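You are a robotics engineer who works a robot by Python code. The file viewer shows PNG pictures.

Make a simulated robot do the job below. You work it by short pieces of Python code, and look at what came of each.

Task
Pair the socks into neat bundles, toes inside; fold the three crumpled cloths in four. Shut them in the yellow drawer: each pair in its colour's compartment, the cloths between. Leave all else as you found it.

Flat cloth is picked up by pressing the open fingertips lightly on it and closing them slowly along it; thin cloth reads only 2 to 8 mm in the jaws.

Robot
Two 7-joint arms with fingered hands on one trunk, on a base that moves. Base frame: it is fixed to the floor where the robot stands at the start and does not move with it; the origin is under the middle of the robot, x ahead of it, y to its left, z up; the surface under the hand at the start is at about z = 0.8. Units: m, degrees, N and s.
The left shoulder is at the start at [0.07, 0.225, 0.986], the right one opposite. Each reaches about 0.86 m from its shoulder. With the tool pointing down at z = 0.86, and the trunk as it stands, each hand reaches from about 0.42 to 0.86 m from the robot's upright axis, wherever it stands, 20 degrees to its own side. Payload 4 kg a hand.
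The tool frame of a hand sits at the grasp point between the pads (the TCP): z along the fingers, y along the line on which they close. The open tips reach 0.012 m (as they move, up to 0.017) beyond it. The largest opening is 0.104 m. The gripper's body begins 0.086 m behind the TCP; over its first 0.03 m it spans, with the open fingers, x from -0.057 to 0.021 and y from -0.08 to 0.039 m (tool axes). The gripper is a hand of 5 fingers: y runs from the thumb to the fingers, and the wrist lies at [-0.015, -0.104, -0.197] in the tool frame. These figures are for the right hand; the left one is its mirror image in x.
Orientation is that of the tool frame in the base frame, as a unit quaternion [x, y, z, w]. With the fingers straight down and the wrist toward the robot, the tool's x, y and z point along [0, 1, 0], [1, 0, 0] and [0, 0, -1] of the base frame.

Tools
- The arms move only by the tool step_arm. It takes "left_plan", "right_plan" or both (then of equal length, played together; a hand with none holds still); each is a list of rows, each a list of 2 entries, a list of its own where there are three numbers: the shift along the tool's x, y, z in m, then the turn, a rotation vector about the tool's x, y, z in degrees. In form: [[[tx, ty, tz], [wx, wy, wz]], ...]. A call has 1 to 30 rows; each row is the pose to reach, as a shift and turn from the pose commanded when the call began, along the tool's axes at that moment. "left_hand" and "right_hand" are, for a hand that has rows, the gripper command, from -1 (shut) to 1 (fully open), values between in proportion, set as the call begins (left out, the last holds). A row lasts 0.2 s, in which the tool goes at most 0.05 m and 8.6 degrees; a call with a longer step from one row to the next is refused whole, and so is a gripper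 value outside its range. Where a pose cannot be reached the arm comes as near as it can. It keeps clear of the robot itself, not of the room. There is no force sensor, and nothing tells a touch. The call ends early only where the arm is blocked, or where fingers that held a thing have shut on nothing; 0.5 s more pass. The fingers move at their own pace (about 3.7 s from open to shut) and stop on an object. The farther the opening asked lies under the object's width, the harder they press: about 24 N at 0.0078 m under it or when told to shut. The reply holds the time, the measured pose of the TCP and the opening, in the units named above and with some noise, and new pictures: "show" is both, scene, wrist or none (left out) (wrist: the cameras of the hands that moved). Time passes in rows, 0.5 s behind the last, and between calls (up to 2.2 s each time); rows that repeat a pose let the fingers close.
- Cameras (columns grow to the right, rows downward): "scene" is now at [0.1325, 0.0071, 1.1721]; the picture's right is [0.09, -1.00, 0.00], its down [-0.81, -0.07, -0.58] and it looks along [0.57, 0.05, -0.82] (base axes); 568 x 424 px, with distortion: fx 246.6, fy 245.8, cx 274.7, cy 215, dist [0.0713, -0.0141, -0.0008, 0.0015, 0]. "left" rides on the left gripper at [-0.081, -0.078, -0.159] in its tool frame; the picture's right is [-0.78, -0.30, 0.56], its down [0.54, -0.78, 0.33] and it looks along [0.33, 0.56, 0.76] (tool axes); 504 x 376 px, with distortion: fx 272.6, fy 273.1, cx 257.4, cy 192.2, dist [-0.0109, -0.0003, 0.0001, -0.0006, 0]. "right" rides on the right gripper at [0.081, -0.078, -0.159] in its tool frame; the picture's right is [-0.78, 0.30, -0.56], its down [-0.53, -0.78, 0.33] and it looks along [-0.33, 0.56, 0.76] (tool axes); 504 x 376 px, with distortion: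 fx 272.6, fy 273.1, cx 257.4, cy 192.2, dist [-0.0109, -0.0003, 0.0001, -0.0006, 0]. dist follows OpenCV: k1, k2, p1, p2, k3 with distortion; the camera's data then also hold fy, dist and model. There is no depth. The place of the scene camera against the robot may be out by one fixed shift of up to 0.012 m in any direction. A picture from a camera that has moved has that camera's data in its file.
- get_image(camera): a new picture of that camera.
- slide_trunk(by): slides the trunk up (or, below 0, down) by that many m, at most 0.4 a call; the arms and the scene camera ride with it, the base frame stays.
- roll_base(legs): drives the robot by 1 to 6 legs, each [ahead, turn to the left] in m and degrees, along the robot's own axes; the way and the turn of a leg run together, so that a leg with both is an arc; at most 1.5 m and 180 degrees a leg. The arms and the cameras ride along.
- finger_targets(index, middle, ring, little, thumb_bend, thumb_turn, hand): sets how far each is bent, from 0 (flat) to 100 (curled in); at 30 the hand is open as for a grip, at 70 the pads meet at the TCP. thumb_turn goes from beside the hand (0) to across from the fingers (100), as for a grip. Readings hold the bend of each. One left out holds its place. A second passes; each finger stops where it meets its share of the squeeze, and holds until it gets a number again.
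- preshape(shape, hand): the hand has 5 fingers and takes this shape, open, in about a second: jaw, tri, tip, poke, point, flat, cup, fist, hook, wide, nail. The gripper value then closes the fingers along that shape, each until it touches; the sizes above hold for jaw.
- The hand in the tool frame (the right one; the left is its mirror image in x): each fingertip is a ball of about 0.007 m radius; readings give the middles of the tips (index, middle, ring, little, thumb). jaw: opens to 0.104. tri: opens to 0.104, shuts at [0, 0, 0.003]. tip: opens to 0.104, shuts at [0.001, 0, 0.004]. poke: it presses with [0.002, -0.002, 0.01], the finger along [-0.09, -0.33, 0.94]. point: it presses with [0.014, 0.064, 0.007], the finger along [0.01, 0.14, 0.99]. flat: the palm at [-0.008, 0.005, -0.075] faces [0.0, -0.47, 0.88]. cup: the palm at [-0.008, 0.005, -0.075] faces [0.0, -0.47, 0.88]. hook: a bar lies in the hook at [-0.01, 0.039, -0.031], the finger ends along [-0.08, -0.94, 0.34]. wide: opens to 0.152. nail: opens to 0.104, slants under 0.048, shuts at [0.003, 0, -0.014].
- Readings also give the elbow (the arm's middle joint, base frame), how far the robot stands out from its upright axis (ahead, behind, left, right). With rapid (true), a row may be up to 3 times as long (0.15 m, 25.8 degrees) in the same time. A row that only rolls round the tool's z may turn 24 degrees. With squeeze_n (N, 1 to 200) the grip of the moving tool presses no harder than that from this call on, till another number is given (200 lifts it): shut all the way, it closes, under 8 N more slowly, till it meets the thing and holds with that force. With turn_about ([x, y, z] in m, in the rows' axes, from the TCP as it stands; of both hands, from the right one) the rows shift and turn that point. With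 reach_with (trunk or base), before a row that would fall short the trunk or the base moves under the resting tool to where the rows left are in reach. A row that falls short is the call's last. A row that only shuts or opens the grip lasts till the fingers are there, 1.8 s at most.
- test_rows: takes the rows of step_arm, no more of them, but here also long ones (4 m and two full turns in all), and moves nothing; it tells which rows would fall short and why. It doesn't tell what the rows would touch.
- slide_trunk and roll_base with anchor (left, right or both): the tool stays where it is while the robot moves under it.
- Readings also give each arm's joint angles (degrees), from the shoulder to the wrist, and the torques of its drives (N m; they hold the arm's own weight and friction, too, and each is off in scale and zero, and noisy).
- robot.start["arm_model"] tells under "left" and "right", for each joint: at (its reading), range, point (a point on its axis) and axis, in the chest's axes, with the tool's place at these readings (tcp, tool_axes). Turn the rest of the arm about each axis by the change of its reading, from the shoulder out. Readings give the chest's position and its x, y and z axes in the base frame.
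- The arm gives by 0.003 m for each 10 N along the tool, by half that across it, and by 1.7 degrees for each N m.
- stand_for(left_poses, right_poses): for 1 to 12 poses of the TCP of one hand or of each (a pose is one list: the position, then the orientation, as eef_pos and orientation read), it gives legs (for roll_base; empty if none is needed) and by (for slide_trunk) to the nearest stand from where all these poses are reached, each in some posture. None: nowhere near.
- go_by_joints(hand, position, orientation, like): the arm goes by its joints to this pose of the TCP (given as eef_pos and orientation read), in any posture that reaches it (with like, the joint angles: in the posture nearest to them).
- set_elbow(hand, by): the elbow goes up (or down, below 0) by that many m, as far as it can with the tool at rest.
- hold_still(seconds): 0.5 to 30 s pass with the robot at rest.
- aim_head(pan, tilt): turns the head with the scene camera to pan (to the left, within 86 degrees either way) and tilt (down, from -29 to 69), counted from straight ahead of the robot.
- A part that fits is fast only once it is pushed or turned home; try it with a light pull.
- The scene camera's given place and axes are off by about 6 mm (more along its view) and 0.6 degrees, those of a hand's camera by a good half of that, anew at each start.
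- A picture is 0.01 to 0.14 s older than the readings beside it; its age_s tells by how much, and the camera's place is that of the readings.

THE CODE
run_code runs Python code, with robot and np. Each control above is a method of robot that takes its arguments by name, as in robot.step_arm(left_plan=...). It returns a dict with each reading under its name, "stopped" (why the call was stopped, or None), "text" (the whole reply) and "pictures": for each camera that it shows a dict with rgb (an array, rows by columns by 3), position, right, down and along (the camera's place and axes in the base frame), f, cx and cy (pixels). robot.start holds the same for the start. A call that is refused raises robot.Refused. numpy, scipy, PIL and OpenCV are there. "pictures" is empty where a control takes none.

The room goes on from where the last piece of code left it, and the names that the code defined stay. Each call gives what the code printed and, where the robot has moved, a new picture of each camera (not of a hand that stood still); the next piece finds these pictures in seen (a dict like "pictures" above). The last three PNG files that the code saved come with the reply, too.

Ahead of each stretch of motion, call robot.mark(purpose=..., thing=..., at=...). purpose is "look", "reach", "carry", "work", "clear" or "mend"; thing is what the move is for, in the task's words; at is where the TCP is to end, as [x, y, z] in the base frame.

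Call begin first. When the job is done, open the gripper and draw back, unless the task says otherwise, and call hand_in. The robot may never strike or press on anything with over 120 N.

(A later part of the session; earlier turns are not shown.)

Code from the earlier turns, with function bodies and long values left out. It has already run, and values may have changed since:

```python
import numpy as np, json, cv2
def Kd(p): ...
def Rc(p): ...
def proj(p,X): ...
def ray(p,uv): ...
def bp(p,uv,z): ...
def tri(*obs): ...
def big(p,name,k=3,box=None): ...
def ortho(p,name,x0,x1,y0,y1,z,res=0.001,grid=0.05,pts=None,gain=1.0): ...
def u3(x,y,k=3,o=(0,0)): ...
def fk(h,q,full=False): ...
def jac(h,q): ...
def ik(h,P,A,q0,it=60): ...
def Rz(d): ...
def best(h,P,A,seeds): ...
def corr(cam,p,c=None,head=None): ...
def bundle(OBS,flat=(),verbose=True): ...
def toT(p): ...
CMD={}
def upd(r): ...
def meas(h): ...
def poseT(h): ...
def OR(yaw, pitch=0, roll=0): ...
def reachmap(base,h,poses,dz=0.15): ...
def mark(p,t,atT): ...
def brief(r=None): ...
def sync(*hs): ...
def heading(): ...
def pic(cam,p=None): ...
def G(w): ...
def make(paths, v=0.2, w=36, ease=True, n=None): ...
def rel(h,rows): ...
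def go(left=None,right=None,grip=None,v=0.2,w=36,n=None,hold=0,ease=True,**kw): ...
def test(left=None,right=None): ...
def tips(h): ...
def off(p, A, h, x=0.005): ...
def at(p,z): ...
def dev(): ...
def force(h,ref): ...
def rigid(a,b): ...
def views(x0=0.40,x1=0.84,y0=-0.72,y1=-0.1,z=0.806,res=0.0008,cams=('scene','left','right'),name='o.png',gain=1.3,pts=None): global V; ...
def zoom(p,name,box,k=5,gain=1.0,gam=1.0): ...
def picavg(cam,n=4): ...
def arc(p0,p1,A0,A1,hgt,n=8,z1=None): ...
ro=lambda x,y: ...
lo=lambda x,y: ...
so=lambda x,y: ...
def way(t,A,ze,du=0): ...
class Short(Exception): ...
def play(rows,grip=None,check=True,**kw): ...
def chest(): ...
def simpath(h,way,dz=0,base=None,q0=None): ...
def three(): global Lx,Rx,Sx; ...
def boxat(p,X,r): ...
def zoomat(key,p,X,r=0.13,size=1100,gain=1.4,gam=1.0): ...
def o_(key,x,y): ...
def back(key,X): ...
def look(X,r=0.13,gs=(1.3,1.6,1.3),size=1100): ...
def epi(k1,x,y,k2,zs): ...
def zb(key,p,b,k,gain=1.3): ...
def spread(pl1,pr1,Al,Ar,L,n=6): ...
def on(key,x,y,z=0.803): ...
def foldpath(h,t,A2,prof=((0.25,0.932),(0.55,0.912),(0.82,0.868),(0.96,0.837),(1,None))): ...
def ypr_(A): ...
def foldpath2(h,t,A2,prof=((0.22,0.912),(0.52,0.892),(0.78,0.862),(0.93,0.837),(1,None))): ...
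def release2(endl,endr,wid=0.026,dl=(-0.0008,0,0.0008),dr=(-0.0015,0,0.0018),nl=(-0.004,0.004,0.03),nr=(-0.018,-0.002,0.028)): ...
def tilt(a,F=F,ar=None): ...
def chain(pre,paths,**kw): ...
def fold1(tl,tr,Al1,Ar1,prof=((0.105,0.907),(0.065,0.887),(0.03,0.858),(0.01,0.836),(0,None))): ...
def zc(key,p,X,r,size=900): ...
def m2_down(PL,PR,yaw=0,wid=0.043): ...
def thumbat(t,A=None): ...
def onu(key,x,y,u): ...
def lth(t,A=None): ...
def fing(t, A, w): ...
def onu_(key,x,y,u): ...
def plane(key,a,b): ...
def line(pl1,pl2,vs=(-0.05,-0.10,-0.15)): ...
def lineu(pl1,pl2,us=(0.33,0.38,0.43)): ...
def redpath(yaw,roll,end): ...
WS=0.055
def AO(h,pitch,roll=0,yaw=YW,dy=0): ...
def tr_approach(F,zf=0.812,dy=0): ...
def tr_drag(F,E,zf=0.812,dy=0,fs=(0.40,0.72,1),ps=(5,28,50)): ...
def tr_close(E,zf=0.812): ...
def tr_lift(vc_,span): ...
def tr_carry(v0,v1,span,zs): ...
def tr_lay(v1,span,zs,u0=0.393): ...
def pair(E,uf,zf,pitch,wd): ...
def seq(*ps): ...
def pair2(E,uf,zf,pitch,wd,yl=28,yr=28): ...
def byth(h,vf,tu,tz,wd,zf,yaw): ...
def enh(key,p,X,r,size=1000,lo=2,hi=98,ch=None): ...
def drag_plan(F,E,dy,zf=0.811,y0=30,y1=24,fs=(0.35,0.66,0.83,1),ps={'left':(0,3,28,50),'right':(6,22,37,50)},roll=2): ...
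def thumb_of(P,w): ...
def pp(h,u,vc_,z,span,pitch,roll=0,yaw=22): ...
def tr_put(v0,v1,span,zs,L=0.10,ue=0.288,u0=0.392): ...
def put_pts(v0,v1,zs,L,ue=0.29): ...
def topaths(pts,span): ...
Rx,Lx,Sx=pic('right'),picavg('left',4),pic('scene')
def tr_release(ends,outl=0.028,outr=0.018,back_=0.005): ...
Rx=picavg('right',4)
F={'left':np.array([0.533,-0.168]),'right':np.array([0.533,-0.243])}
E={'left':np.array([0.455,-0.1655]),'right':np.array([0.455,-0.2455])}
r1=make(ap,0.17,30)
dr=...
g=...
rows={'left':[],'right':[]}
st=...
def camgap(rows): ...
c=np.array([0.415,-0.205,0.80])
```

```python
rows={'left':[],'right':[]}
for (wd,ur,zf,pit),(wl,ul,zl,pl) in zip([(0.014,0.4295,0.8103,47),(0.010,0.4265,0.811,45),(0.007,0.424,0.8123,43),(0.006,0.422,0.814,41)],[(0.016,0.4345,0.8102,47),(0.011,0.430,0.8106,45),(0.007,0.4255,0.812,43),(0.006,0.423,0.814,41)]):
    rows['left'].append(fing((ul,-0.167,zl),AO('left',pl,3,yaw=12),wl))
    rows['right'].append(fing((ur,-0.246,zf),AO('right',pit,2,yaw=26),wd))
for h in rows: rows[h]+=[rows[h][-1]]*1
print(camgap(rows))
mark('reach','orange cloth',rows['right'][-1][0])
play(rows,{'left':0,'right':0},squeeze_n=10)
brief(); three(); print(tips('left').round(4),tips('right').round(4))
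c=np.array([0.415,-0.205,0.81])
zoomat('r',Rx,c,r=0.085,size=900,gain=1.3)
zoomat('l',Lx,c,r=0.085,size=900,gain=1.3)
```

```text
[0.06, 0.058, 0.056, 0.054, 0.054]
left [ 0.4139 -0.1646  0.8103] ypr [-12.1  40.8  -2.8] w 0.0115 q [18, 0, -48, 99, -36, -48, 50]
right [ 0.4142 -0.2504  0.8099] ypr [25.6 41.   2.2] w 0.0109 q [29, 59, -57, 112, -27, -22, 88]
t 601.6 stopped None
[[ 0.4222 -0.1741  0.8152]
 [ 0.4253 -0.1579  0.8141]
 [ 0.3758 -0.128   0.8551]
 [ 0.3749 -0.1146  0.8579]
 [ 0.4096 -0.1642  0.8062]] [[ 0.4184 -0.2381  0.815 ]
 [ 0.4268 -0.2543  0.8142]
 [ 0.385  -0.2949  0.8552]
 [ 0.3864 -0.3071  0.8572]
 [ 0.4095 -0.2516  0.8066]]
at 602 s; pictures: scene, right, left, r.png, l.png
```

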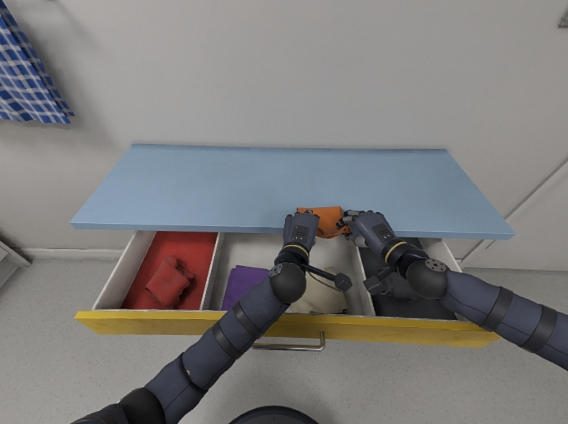

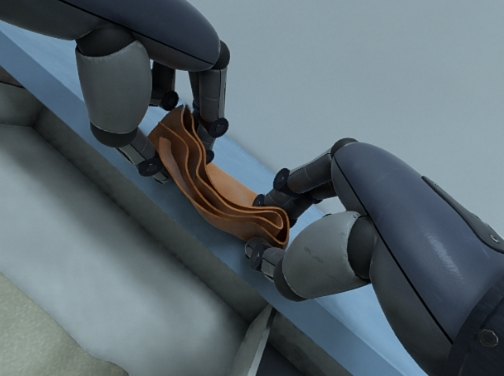

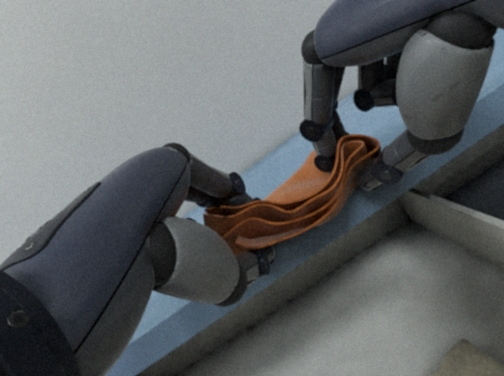

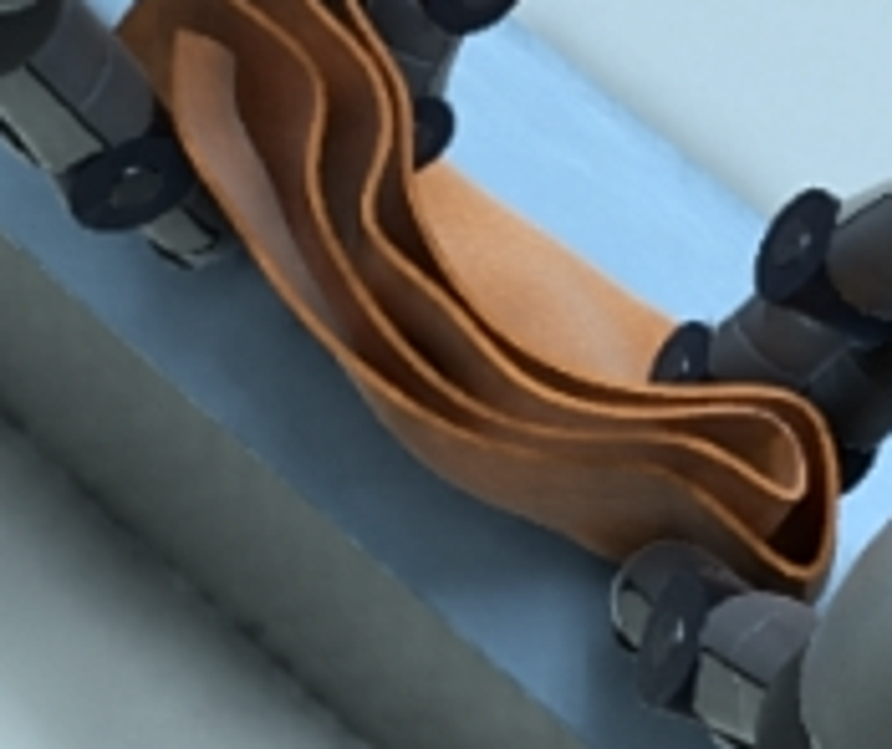

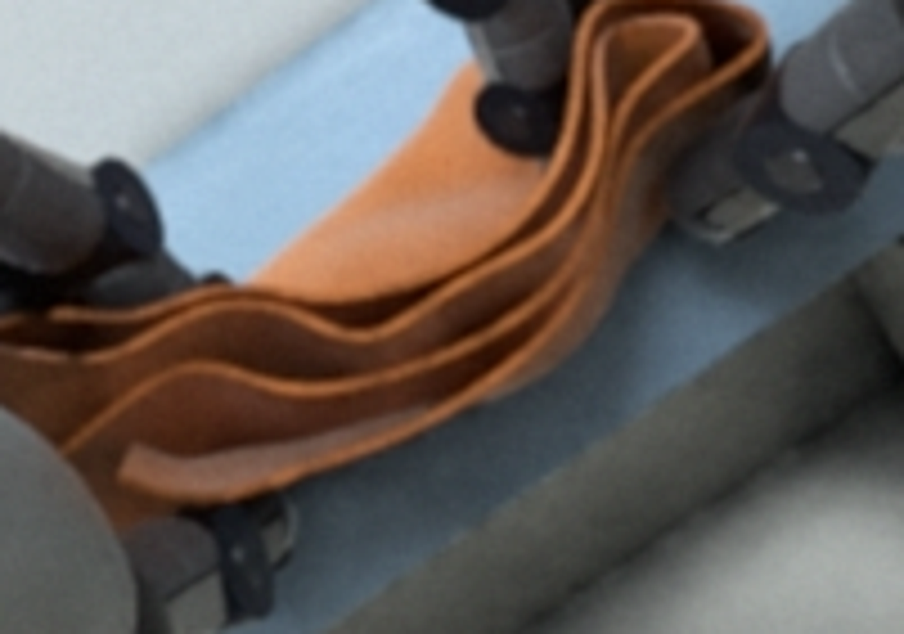

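```python
v0,span=-0.2072,0.085
P={'left':[pp('left',0.402,v0+0.002,0.848,span,41,4,16),pp('left',0.378,v0+0.008,0.888,span,35,7,21)],
   'right':[pp('right',0.402,v0+0.002,0.848,span,41,4,24),pp('right',0.378,v0+0.008,0.888,span,35,7,22)]}
rows=make(P,0.10,26); print(camgap(rows))
mark('carry','orange cloth',P['right'][-1][0])
play(rows)
brief(); print(tips('left').round(4),tips('right').round(4))
```

```text
[0.058, 0.064, 0.072, 0.08, 0.088, 0.091]
left [ 0.3767 -0.1549  0.8898] ypr [-21.1  35.2  -6.9] w 0.0102 q [29, 10, -50, 116, -6, -62, 40]
right [ 0.3779 -0.2429  0.8905] ypr [22.1 35.2  7. ] w 0.0109 q [46, 69, -66, 128, 3, -33, 76]
t 604.0 stopped None
[[ 0.3829 -0.1655  0.8941]
 [ 0.3896 -0.1506  0.8921]
 [ 0.3523 -0.1105  0.9374]
 [ 0.3539 -0.0979  0.9397]
 [ 0.3722 -0.1538  0.8861]] [[ 0.3828 -0.2307  0.8953]
 [ 0.3899 -0.2481  0.8935]
 [ 0.3546 -0.2877  0.938 ]
 [ 0.3553 -0.3003  0.9397]
 [ 0.3728 -0.244   0.8878]]
at 604 s; pictures: scene, right, left
```

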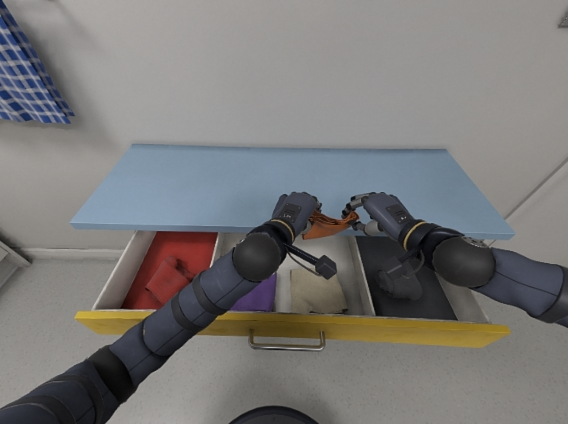

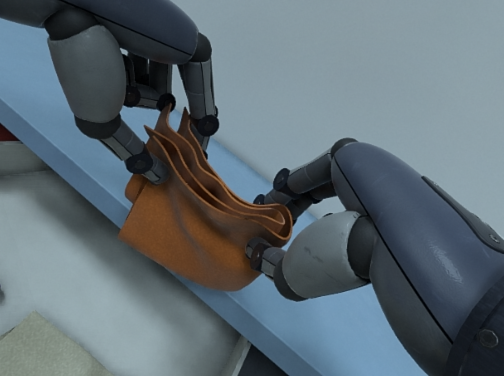

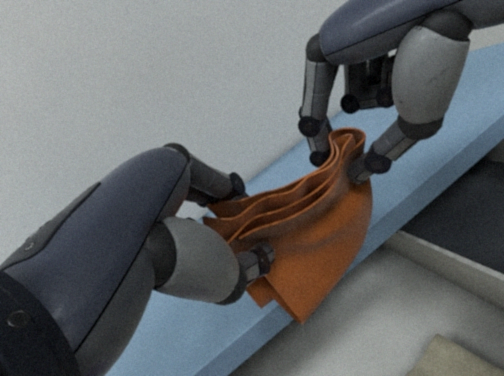

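```python
Rx,Lx,Sx=pic('right'),picavg('left',3),pic('scene')
c=(CMD['left'][0]+CMD['right'][0])/2
zoomat('r',Rx,c+[0.01,0.0,-0.05],r=0.13,size=1000,gain=1.3)
zoomat('l',Lx,c+[0.01,0.0,-0.05],r=0.14,size=1000,gain=1.3)
zoomat('s',Sx,c+[0.01,0.0,-0.05],r=0.15,size=1000,gain=1.2)
```

```text
at 604 s; pictures: r.png, l.png, s.png
```

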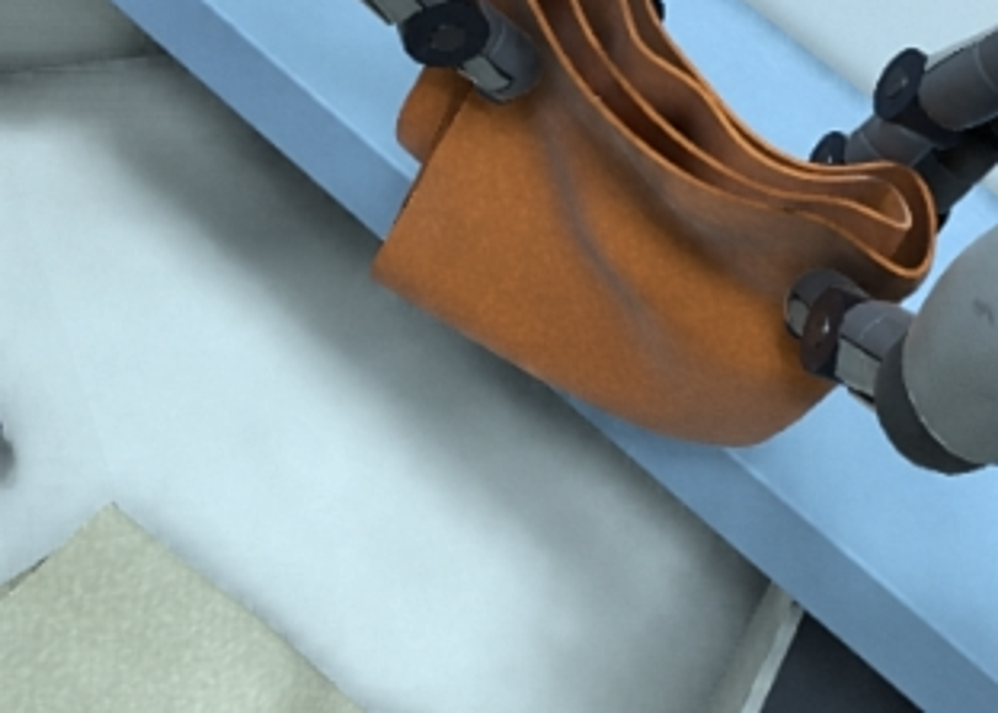

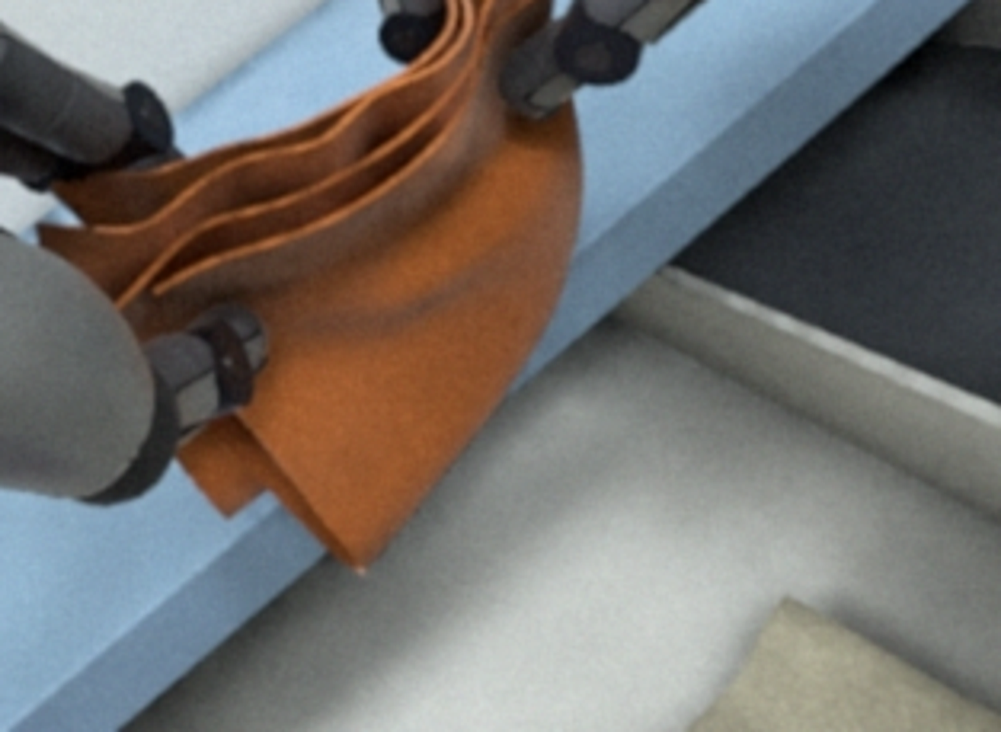

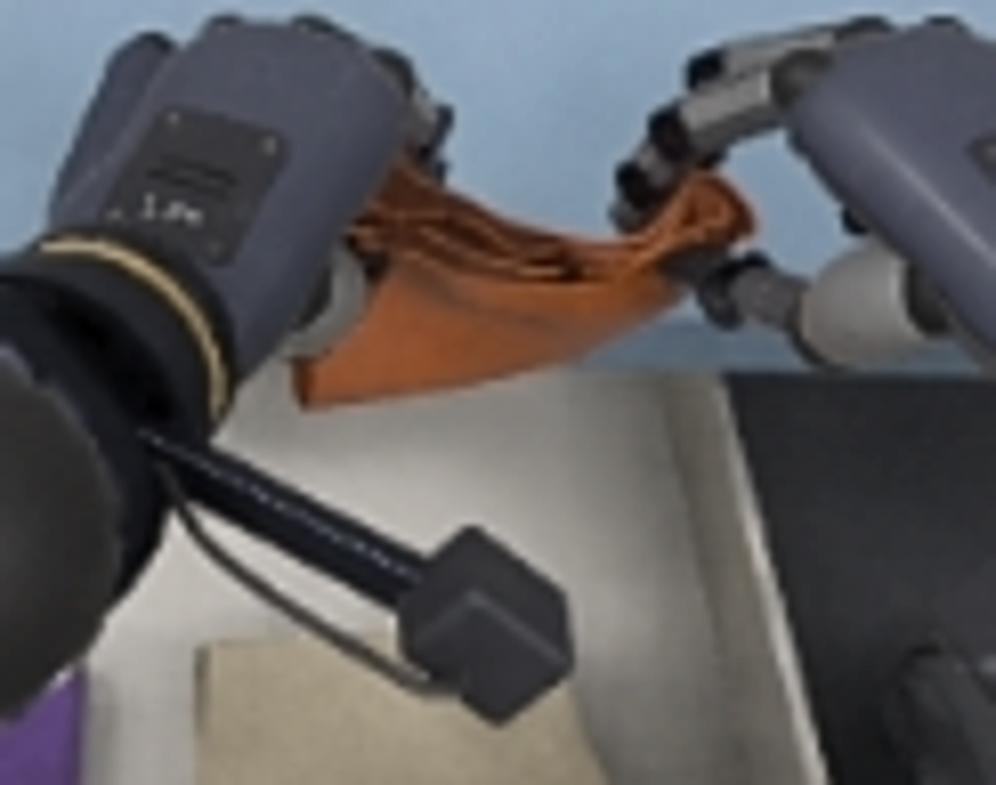

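```python
X,e=tri(o_('r',373,275),o_('l',362,572),o_('s',302,408)); print('LL',X,e)
print('LL2',tri(o_('r',397,135),o_('l',228,518)))
print('right',[on('r',745,445,z).round(3) for z in(0.80,0.81,0.82)],[on('l',575,250,z).round(3) for z in(0.80,0.81,0.82)])
L=0.888-X[2]; print(L)
```

```text
LL [ 0.3848 -0.1432  0.801 ] [0.001, 0.0014, 0.0005]
LL2 (array([ 0.3952, -0.1242,  0.8332]), [0.0015, 0.0015])
right [array([ 0.435, -0.253,  0.8  ]), array([ 0.422, -0.253,  0.81 ]), array([ 0.409, -0.253,  0.82 ])] [array([ 0.427, -0.257,  0.8  ]), array([ 0.415, -0.251,  0.81 ]), array([ 0.403, -0.246,  0.82 ])]
0.08699999999999997
at 604 s; pictures: none, as the robot has not moved
```

```python
v1=-0.191
A_=[(0.376,-0.195,0.845,35,8),(0.388,v1,0.803,35,8),(0.387,v1,0.777,32,8)]
B_=[(0.366,v1,0.765,28,8),(0.342,v1,0.753,23,9),(0.316,v1,0.736,18,9),(0.297,v1,0.719,15,10),(0.291,v1,0.711,14,10)]
r1=make(topaths(A_,span),0.12,26); rows=chain(r1,topaths(B_,span),v=0.08,w=22)
mark('carry','orange cloth',rows['right'][-1][0])
play(rows)
brief(); Rx,Lx,Sx=pic('right'),picavg('left',4),pic('scene')
c=(CMD['left'][0]+CMD['right'][0])/2
zoomat('r',Rx,c+[0.03,0.0,-0.0],r=0.12,size=1000,gain=1.4)
zoomat('l',Lx,c+[0.03,0.0,-0.0],r=0.13,size=1000,gain=1.4)
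zoomat('s',Sx,c+[0.03,0.0,-0.0],r=0.15,size=1000,gain=1.2)
```

```text
left [ 0.291  -0.1466  0.7132] ypr [-22.   13.9 -10.1] w 0.0099 q [16, 14, -55, 110, -1, -60, 42]
right [ 0.2915 -0.2344  0.7138] ypr [22.  14.2 10.2] w 0.0109 q [37, 63, -79, 122, 3, -34, 75]
t 607.7 stopped None
at 608 s; pictures: scene, right, left, r.png, l.png, s.png
```

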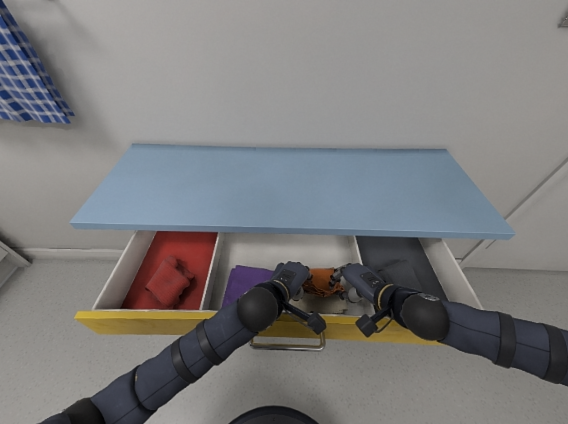

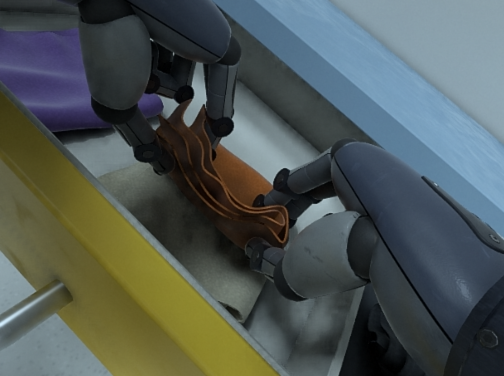

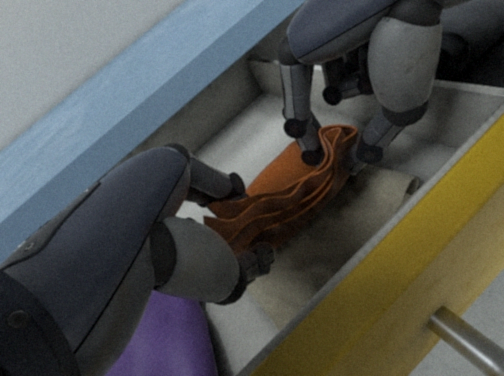

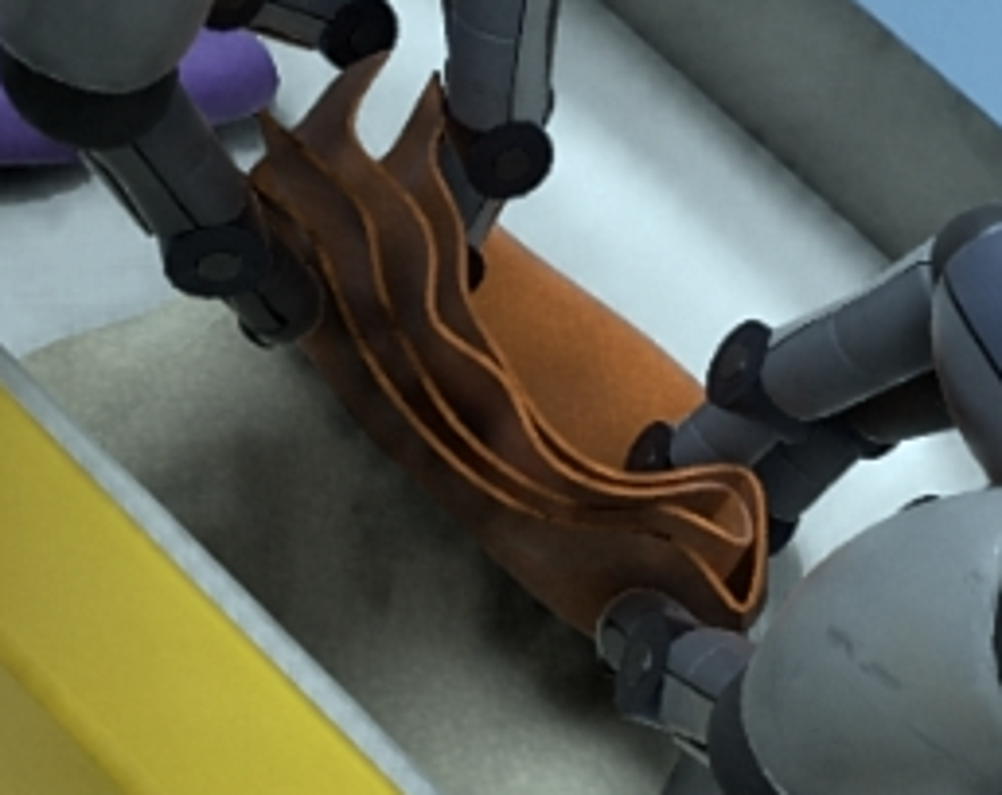

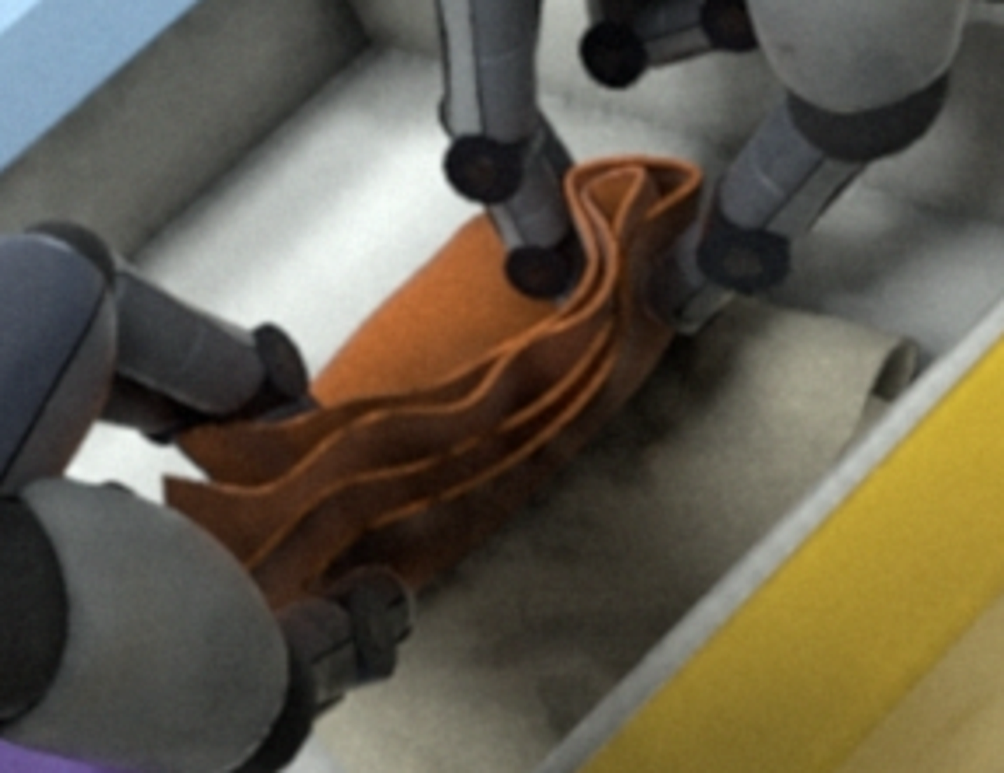

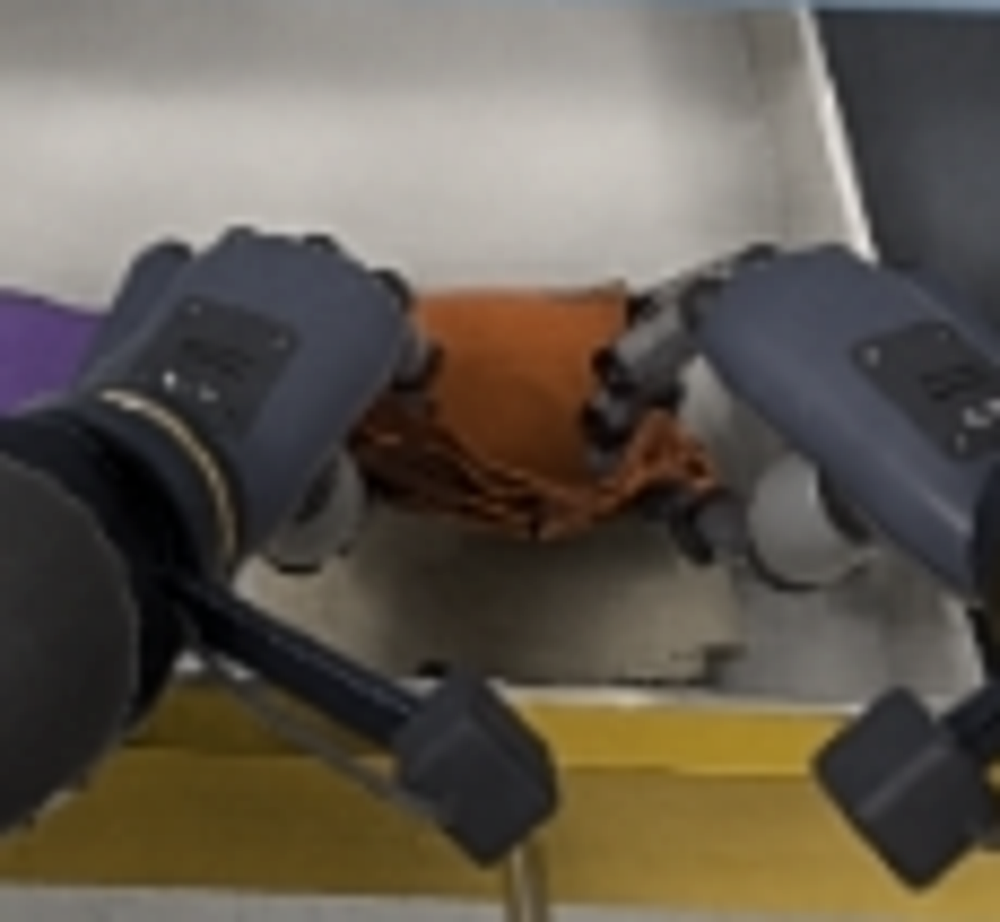

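```python
brief(); print({h:CMD[h][0].round(4) for h in CMD})
print('far edge scene',[on('s',x,y,0.70).round(3) for x,y in((420,297),(520,292),(622,283))])
print('far edge r',[on('r',x,y,0.70).round(3) for x,y in((500,230),(600,300),(700,385))])
print('far edge l',[on('l',x,y,0.70).round(3) for x,y in((320,380),(400,290),(480,215))])
```

```text
left [ 0.291  -0.1466  0.7132] ypr [-22.   13.9 -10.1] w 0.0099 q [16, 14, -55, 110, -1, -60, 42]
right [ 0.2915 -0.2344  0.7138] ypr [22.  14.2 10.2] w 0.0109 q [37, 63, -79, 122, 3, -34, 75]
t 607.7 stopped None
{'left': array([ 0.2905, -0.1476,  0.7143]), 'right': array([ 0.2905, -0.2344,  0.7143])}
far edge scene [array([ 0.361, -0.171,  0.7  ]), array([ 0.364, -0.203,  0.7  ]), array([ 0.369, -0.236,  0.7  ])]
far edge r [array([ 0.361, -0.147,  0.7  ]), array([ 0.367, -0.176,  0.7  ]), array([ 0.369, -0.209,  0.7  ])]
far edge l [array([ 0.362, -0.172,  0.7  ]), array([ 0.367, -0.206,  0.7  ]), array([ 0.368, -0.237,  0.7  ])]
at 608 s; pictures: none, as the robot has not moved
```

```python
ends={'left':[(np.array([0.30,-0.095,0.83]),AO('left',10,3))],'right':[(np.array([0.29,-0.262,0.83]),AO('right',12,3))]}
rows=tr_release(ends,outl=0.028,outr=0.022)
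mark('clear','orange cloth',rows['right'][-1][0])
play(rows,{'left':WS,'right':WS})
brief(); three(); Rx=picavg('right',4)
c=np.array([0.305,-0.185,0.695])
zoomat('r',Rx,c,r=0.13,size=1000,gain=1.4)
zoomat('l',Lx,c,r=0.13,size=1000,gain=1.4)
zoomat('s',Sx,c,r=0.15,size=1000,gain=1.2)
```

```text
left [ 0.3007 -0.0941  0.8296] ypr [-28.2   9.9  -3. ] w 0.0538 q [32, 18, -51, 124, 17, -84, 35]
right [ 0.2904 -0.2618  0.8297] ypr [27.8 12.   2.9] w 0.0547 q [61, 74, -84, 135, 31, -43, 56]
t 610.4 stopped None
at 610 s; pictures: scene, right, left, r.png, l.png, s.png
```

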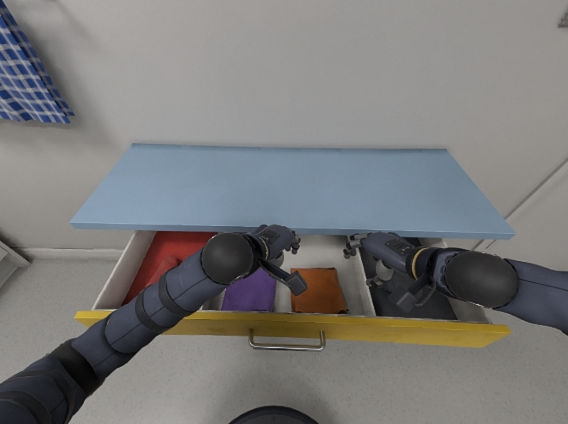

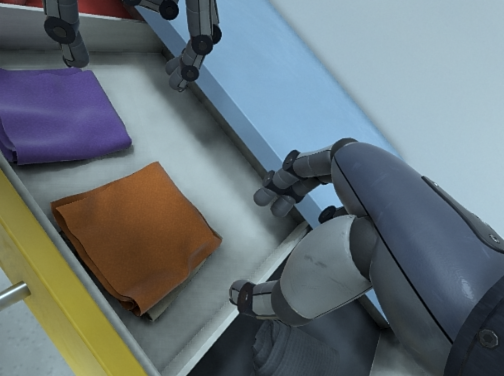

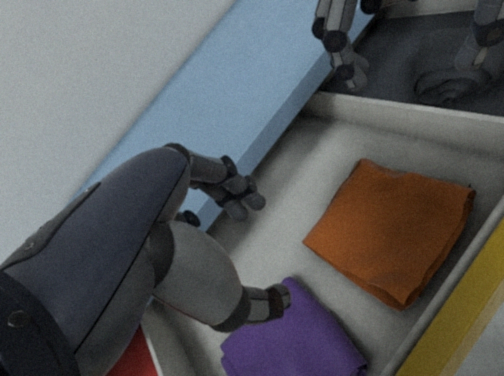

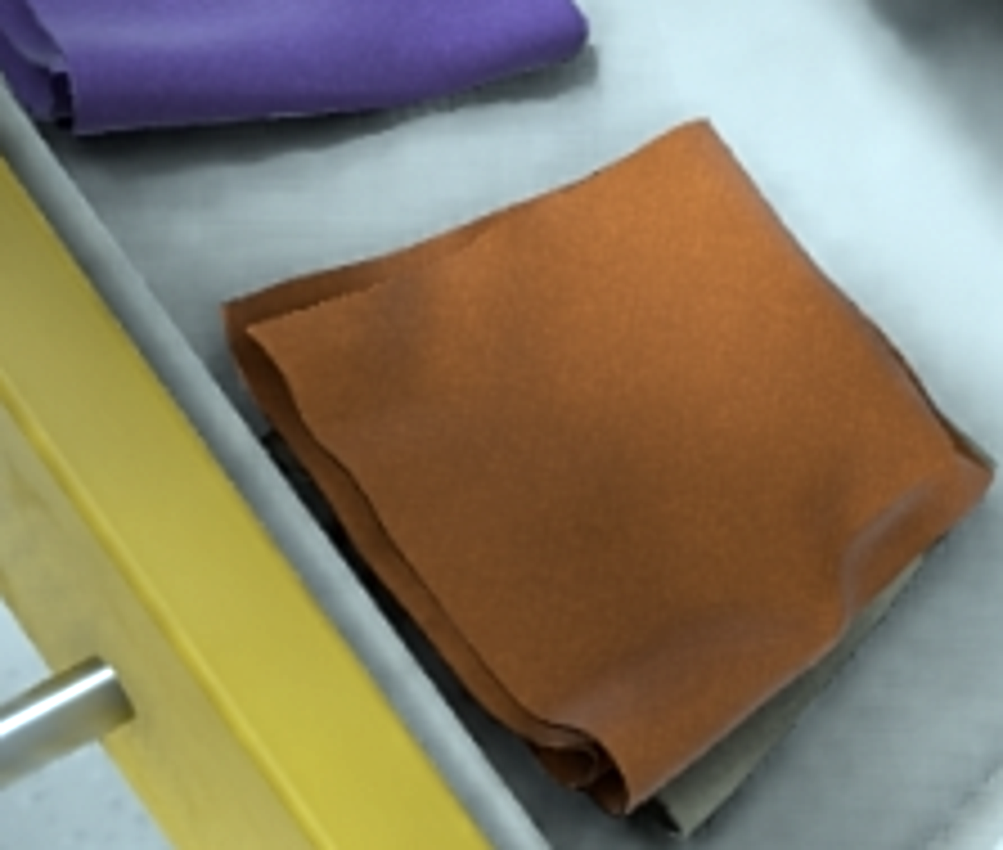

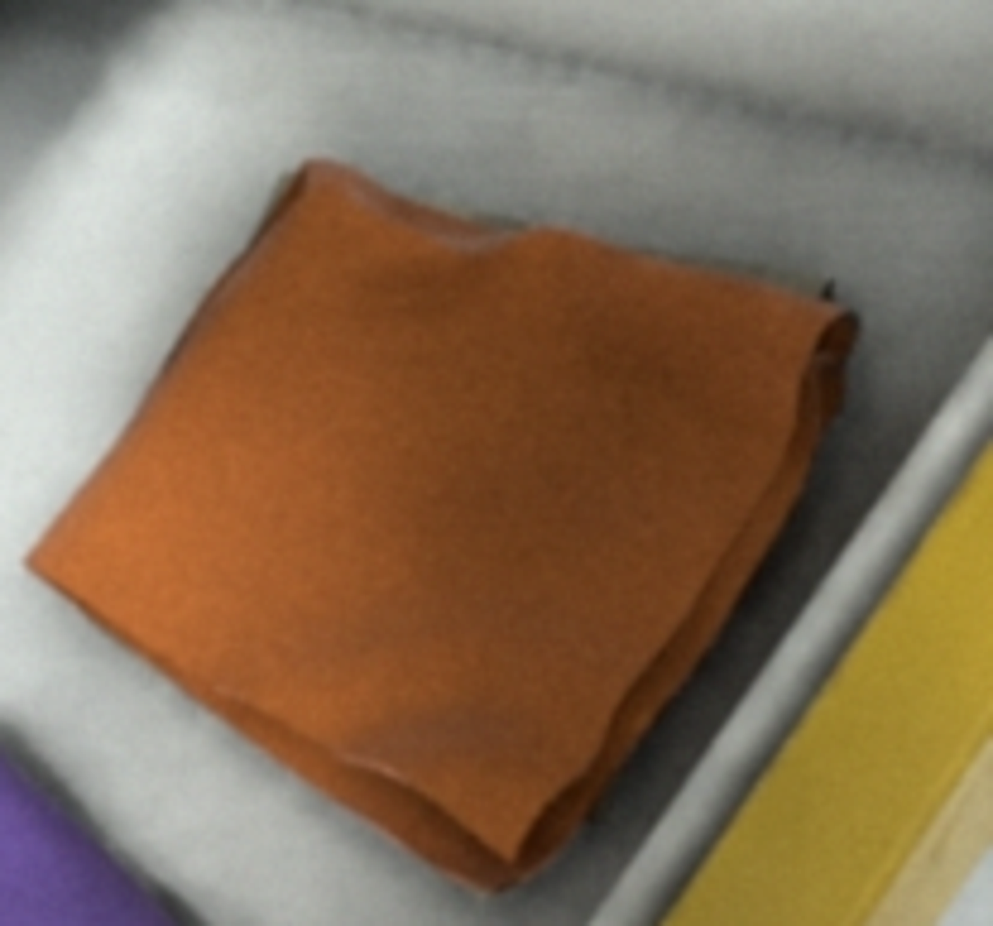

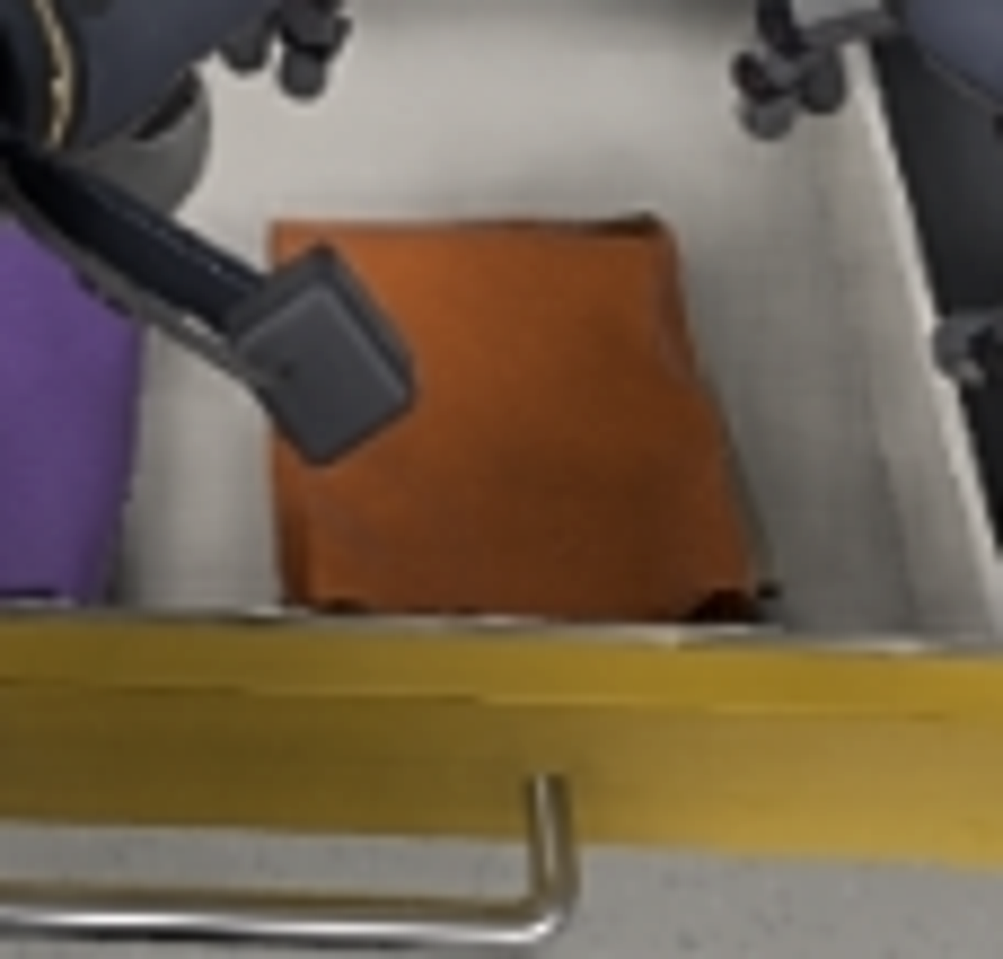

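```python
print('L1 corner',tri(o_('r',248,328),o_('l',515,860)),'L2',tri(o_('r',225,303),o_('l',492,892)),'far left',tri(o_('r',707,120),o_('l',27,563)),'far right',tri(o_('r',993,478),o_('l',315,160)),'fold near',tri(o_('r',628,808),o_('l',855,318)))
Lx=picavg('left',12); Rx=picavg('right',6)
zoomat('l',Lx,np.array([0.33,-0.41,0.71]),r=0.12,size=900,gain=2.2,gam=1.0)
zoomat('r',Rx,np.array([0.33,-0.40,0.71]),r=0.12,size=900,gain=2.2)
zoomat('p',Rx,np.array([0.30,-0.01,0.685]),r=0.1,size=900,gain=1.8)
```

```text
L1 corner (array([ 0.2408, -0.1267,  0.6981]), [0.0011, 0.0011]) L2 (array([ 0.2407, -0.1194,  0.6973]), [0.0007, 0.0007]) far left (array([ 0.3631, -0.1168,  0.6987]), [0.001, 0.001]) far right (array([ 0.3654, -0.2444,  0.6996]), [0.0006, 0.0006]) fold near (array([ 0.2467, -0.2514,  0.6949]), [0.0007, 0.0007])
at 610 s; pictures: l.png, r.png, p.png
```

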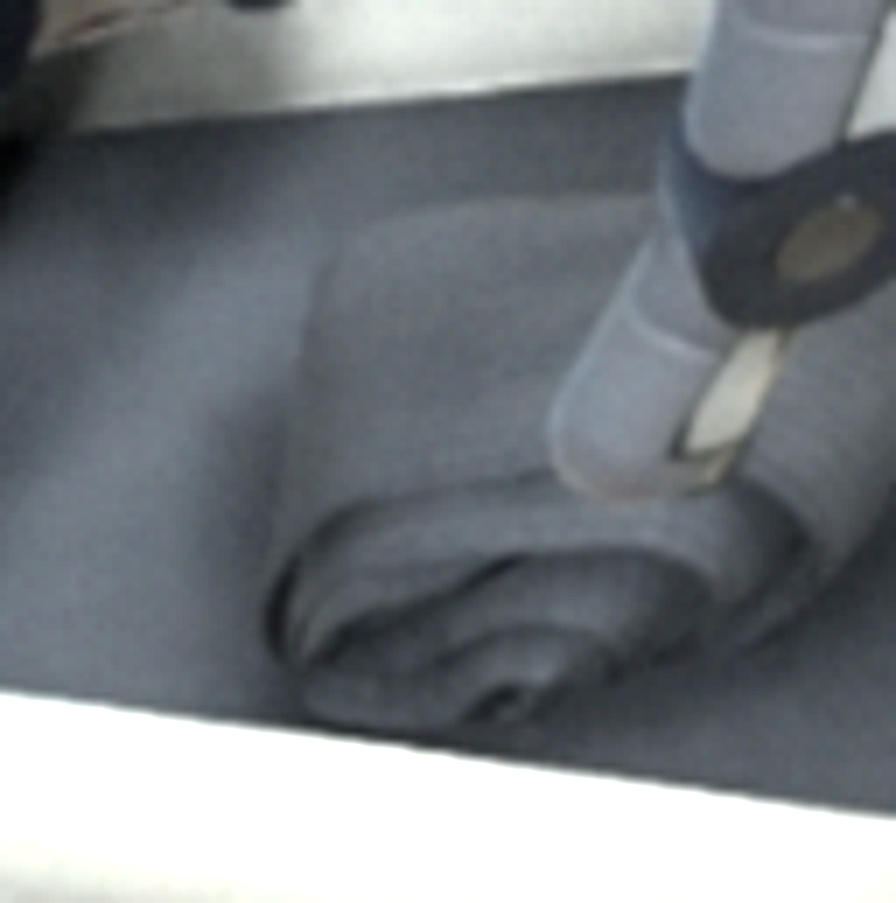

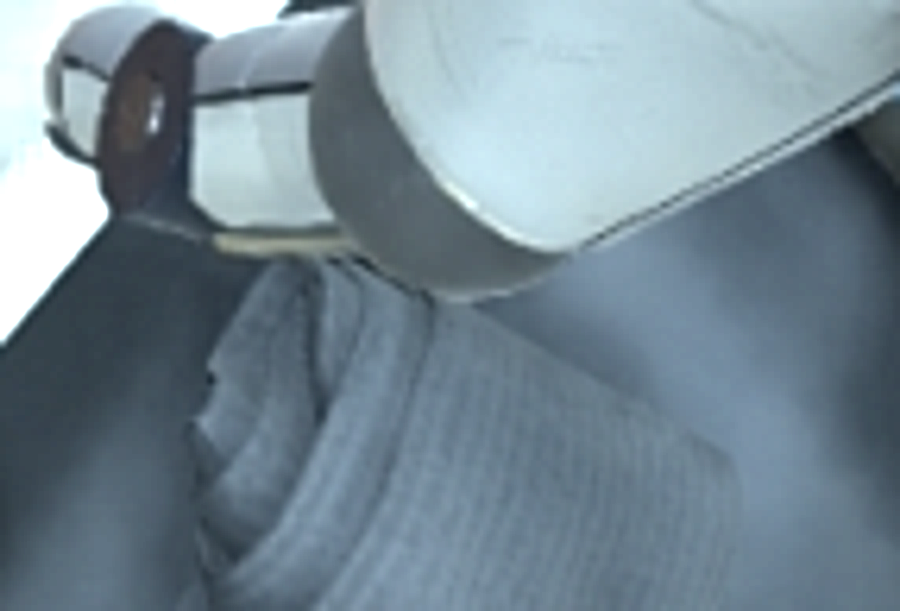

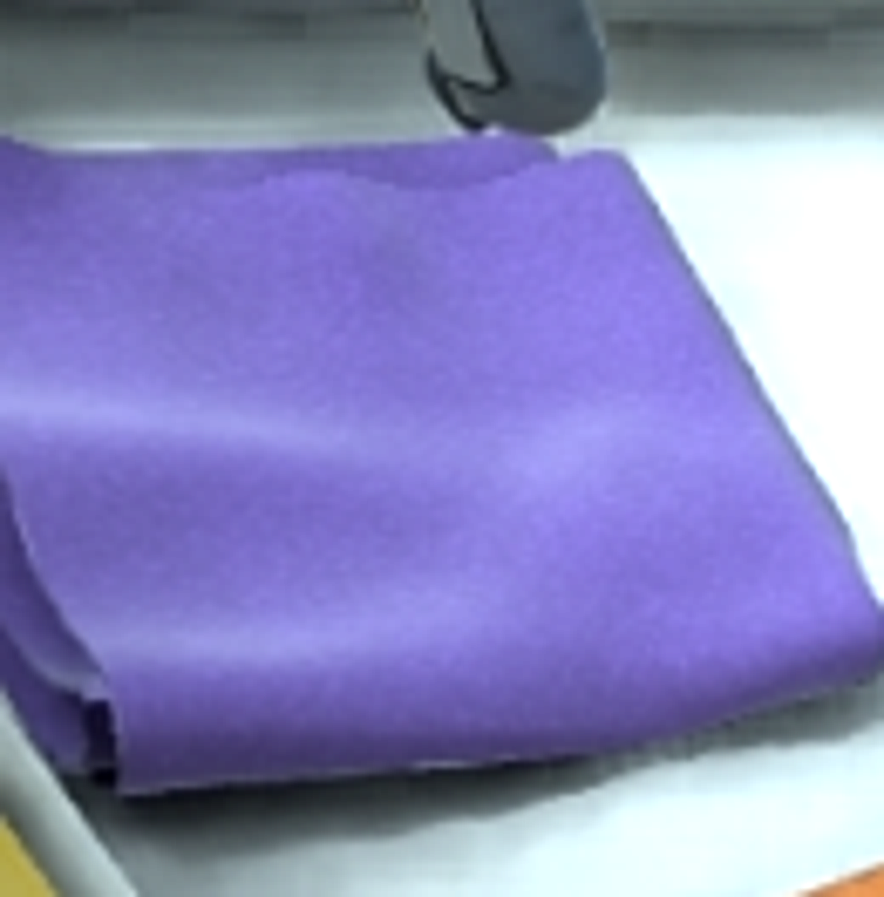

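```python
print('bar',[bp(Sx,uv,0.713)[0].round(4) for uv in((256,347),(287,347.5),(318,348.5))])
print('face top',[bp(Sx,uv,0.76)[0].round(4) for uv in((200,319),(287,321.5),(400,324))])
zoomat('s',Sx,np.array([0.18,-0.10,0.72]),r=0.13,size=1000,gain=1.1)
Rp=[(np.array([0.235,-0.215,0.838]),OR(22,34,2)),(np.array([0.165,-0.14,0.815]),OR(13,62,0)),(np.array([0.134,-0.113,0.758]),OR(9,79,0)),(np.array([0.137,-0.106,0.716]),OR(8,85,0))]
Lp=[(np.array([0.28,0.0,0.86]),OR(-28,14,0)),(np.array([0.26,0.11,0.875]),OR(-28,20,0)),(np.array([0.25,0.19,0.88]),OR(-28,24,0)),(np.array([0.245,0.23,0.88]),OR(-28,26,0))]
rows=make({'left':Lp,'right':Rp},0.2,34); print(len(rows['left']))
print(robot.test_rows(**{h+'_plan':rel(h,rows[h]) for h in rows})['text'])
for p,A in rows['right']: print(p.round(3),'thumb',(p+A@[0,-0.035,0.003]).round(3),'mcp',(p+A@[0,-0.06,-0.055]).round(3),'cam',(p+A@[0.081,-0.078,-0.159]).round(3),'wrist',(p+A@[-0.015,-0.104,-0.197]).round(3))
```

```text
bar [array([ 0.1551, -0.0366,  0.713 ]), array([ 0.1563, -0.1043,  0.713 ]), array([ 0.1569, -0.1717,  0.713 ])]
face top [array([0.1939, 0.0859, 0.76  ]), array([ 0.1936, -0.1028,  0.76  ]), array([ 0.1994, -0.3427,  0.76  ])]
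13
right hand would fall short: row 3, 4, 5, 6, 7, 8, 9, 10 (row 3: joint 4 at its end (1 is at the shoulder); short by 0.014 m and 4.0 degrees; another posture of the arm reaches the last pose; with reach_with the robot looks for a place from which the rows are in reach)
left fingertips at the last pose, as now bent (base frame): [[0.212, 0.267, 0.891], [0.216, 0.284, 0.891], [0.159, 0.315, 0.926], [0.158, 0.327, 0.932], [0.153, 0.291, 0.861]]
right fingertips at the last pose, as now bent (base frame): [[0.163, -0.058, 0.749], [0.17, -0.075, 0.75], [0.118, -0.113, 0.713], [0.116, -0.127, 0.713], [0.16, -0.069, 0.679]]
[ 0.281 -0.255  0.833] thumb [ 0.252 -0.27   0.82 ] mcp [ 0.218 -0.291  0.87 ] cam [ 0.143 -0.244  0.969] wrist [ 0.157 -0.346  0.994]
[ 0.266 -0.243  0.836] thumb [ 0.237 -0.256  0.82 ] mcp [ 0.198 -0.277  0.865] cam [ 0.114 -0.232  0.958] wrist [ 0.123 -0.336  0.98 ]
[ 0.25  -0.229  0.838] thumb [ 0.223 -0.241  0.819] mcp [ 0.179 -0.263  0.858] cam [ 0.088 -0.218  0.944] wrist [ 0.091 -0.323  0.963]
[ 0.235 -0.215  0.838] thumb [ 0.21  -0.225  0.816] mcp [ 0.161 -0.247  0.85 ] cam [ 0.063 -0.203  0.928] wrist [ 0.061 -0.309  0.943]
[ 0.219 -0.199  0.837] thumb [ 0.196 -0.208  0.812] mcp [ 0.143 -0.228  0.84 ] cam [ 0.039 -0.183  0.909] wrist [ 0.033 -0.288  0.92 ]
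[ 0.203 -0.182  0.833] thumb [ 0.182 -0.189  0.806] mcp [ 0.127 -0.208  0.828] cam [ 0.018 -0.16   0.888] wrist [ 0.006 -0.265  0.895]
[ 0.188 -0.164  0.827] thumb [ 0.17  -0.17   0.798] mcp [ 0.111 -0.187  0.814] cam [-0.001 -0.136  0.863] wrist [-0.018 -0.241  0.866]
[ 0.173 -0.148  0.82 ] thumb [ 0.158 -0.152  0.789] mcp [ 0.098 -0.168  0.798] cam [-0.017 -0.114  0.837] wrist [-0.038 -0.218  0.836]
[ 0.16  -0.136  0.811] thumb [ 0.148 -0.138  0.778] mcp [ 0.086 -0.152  0.781] cam [-0.031 -0.095  0.809] wrist [-0.054 -0.198  0.802]
[ 0.145 -0.125  0.793] thumb [ 0.136 -0.126  0.759] mcp [ 0.074 -0.138  0.754] cam [-0.043 -0.079  0.771] wrist [-0.069 -0.181  0.76 ]
[ 0.135 -0.116  0.767] thumb [ 0.13  -0.116  0.732] mcp [ 0.069 -0.127  0.721] cam [-0.049 -0.064  0.727] wrist [-0.075 -0.166  0.71 ]
[ 0.135 -0.108  0.735] thumb [ 0.133 -0.109  0.7  ] mcp [ 0.073 -0.118  0.682] cam [-0.043 -0.053  0.678] wrist [-0.069 -0.154  0.657]
[ 0.137 -0.106  0.716] thumb [ 0.137 -0.106  0.681] mcp [ 0.078 -0.114  0.661] cam [-0.038 -0.049  0.652] wrist [-0.064 -0.149  0.63 ]
at 610 s; pictures: scene, s.png
```

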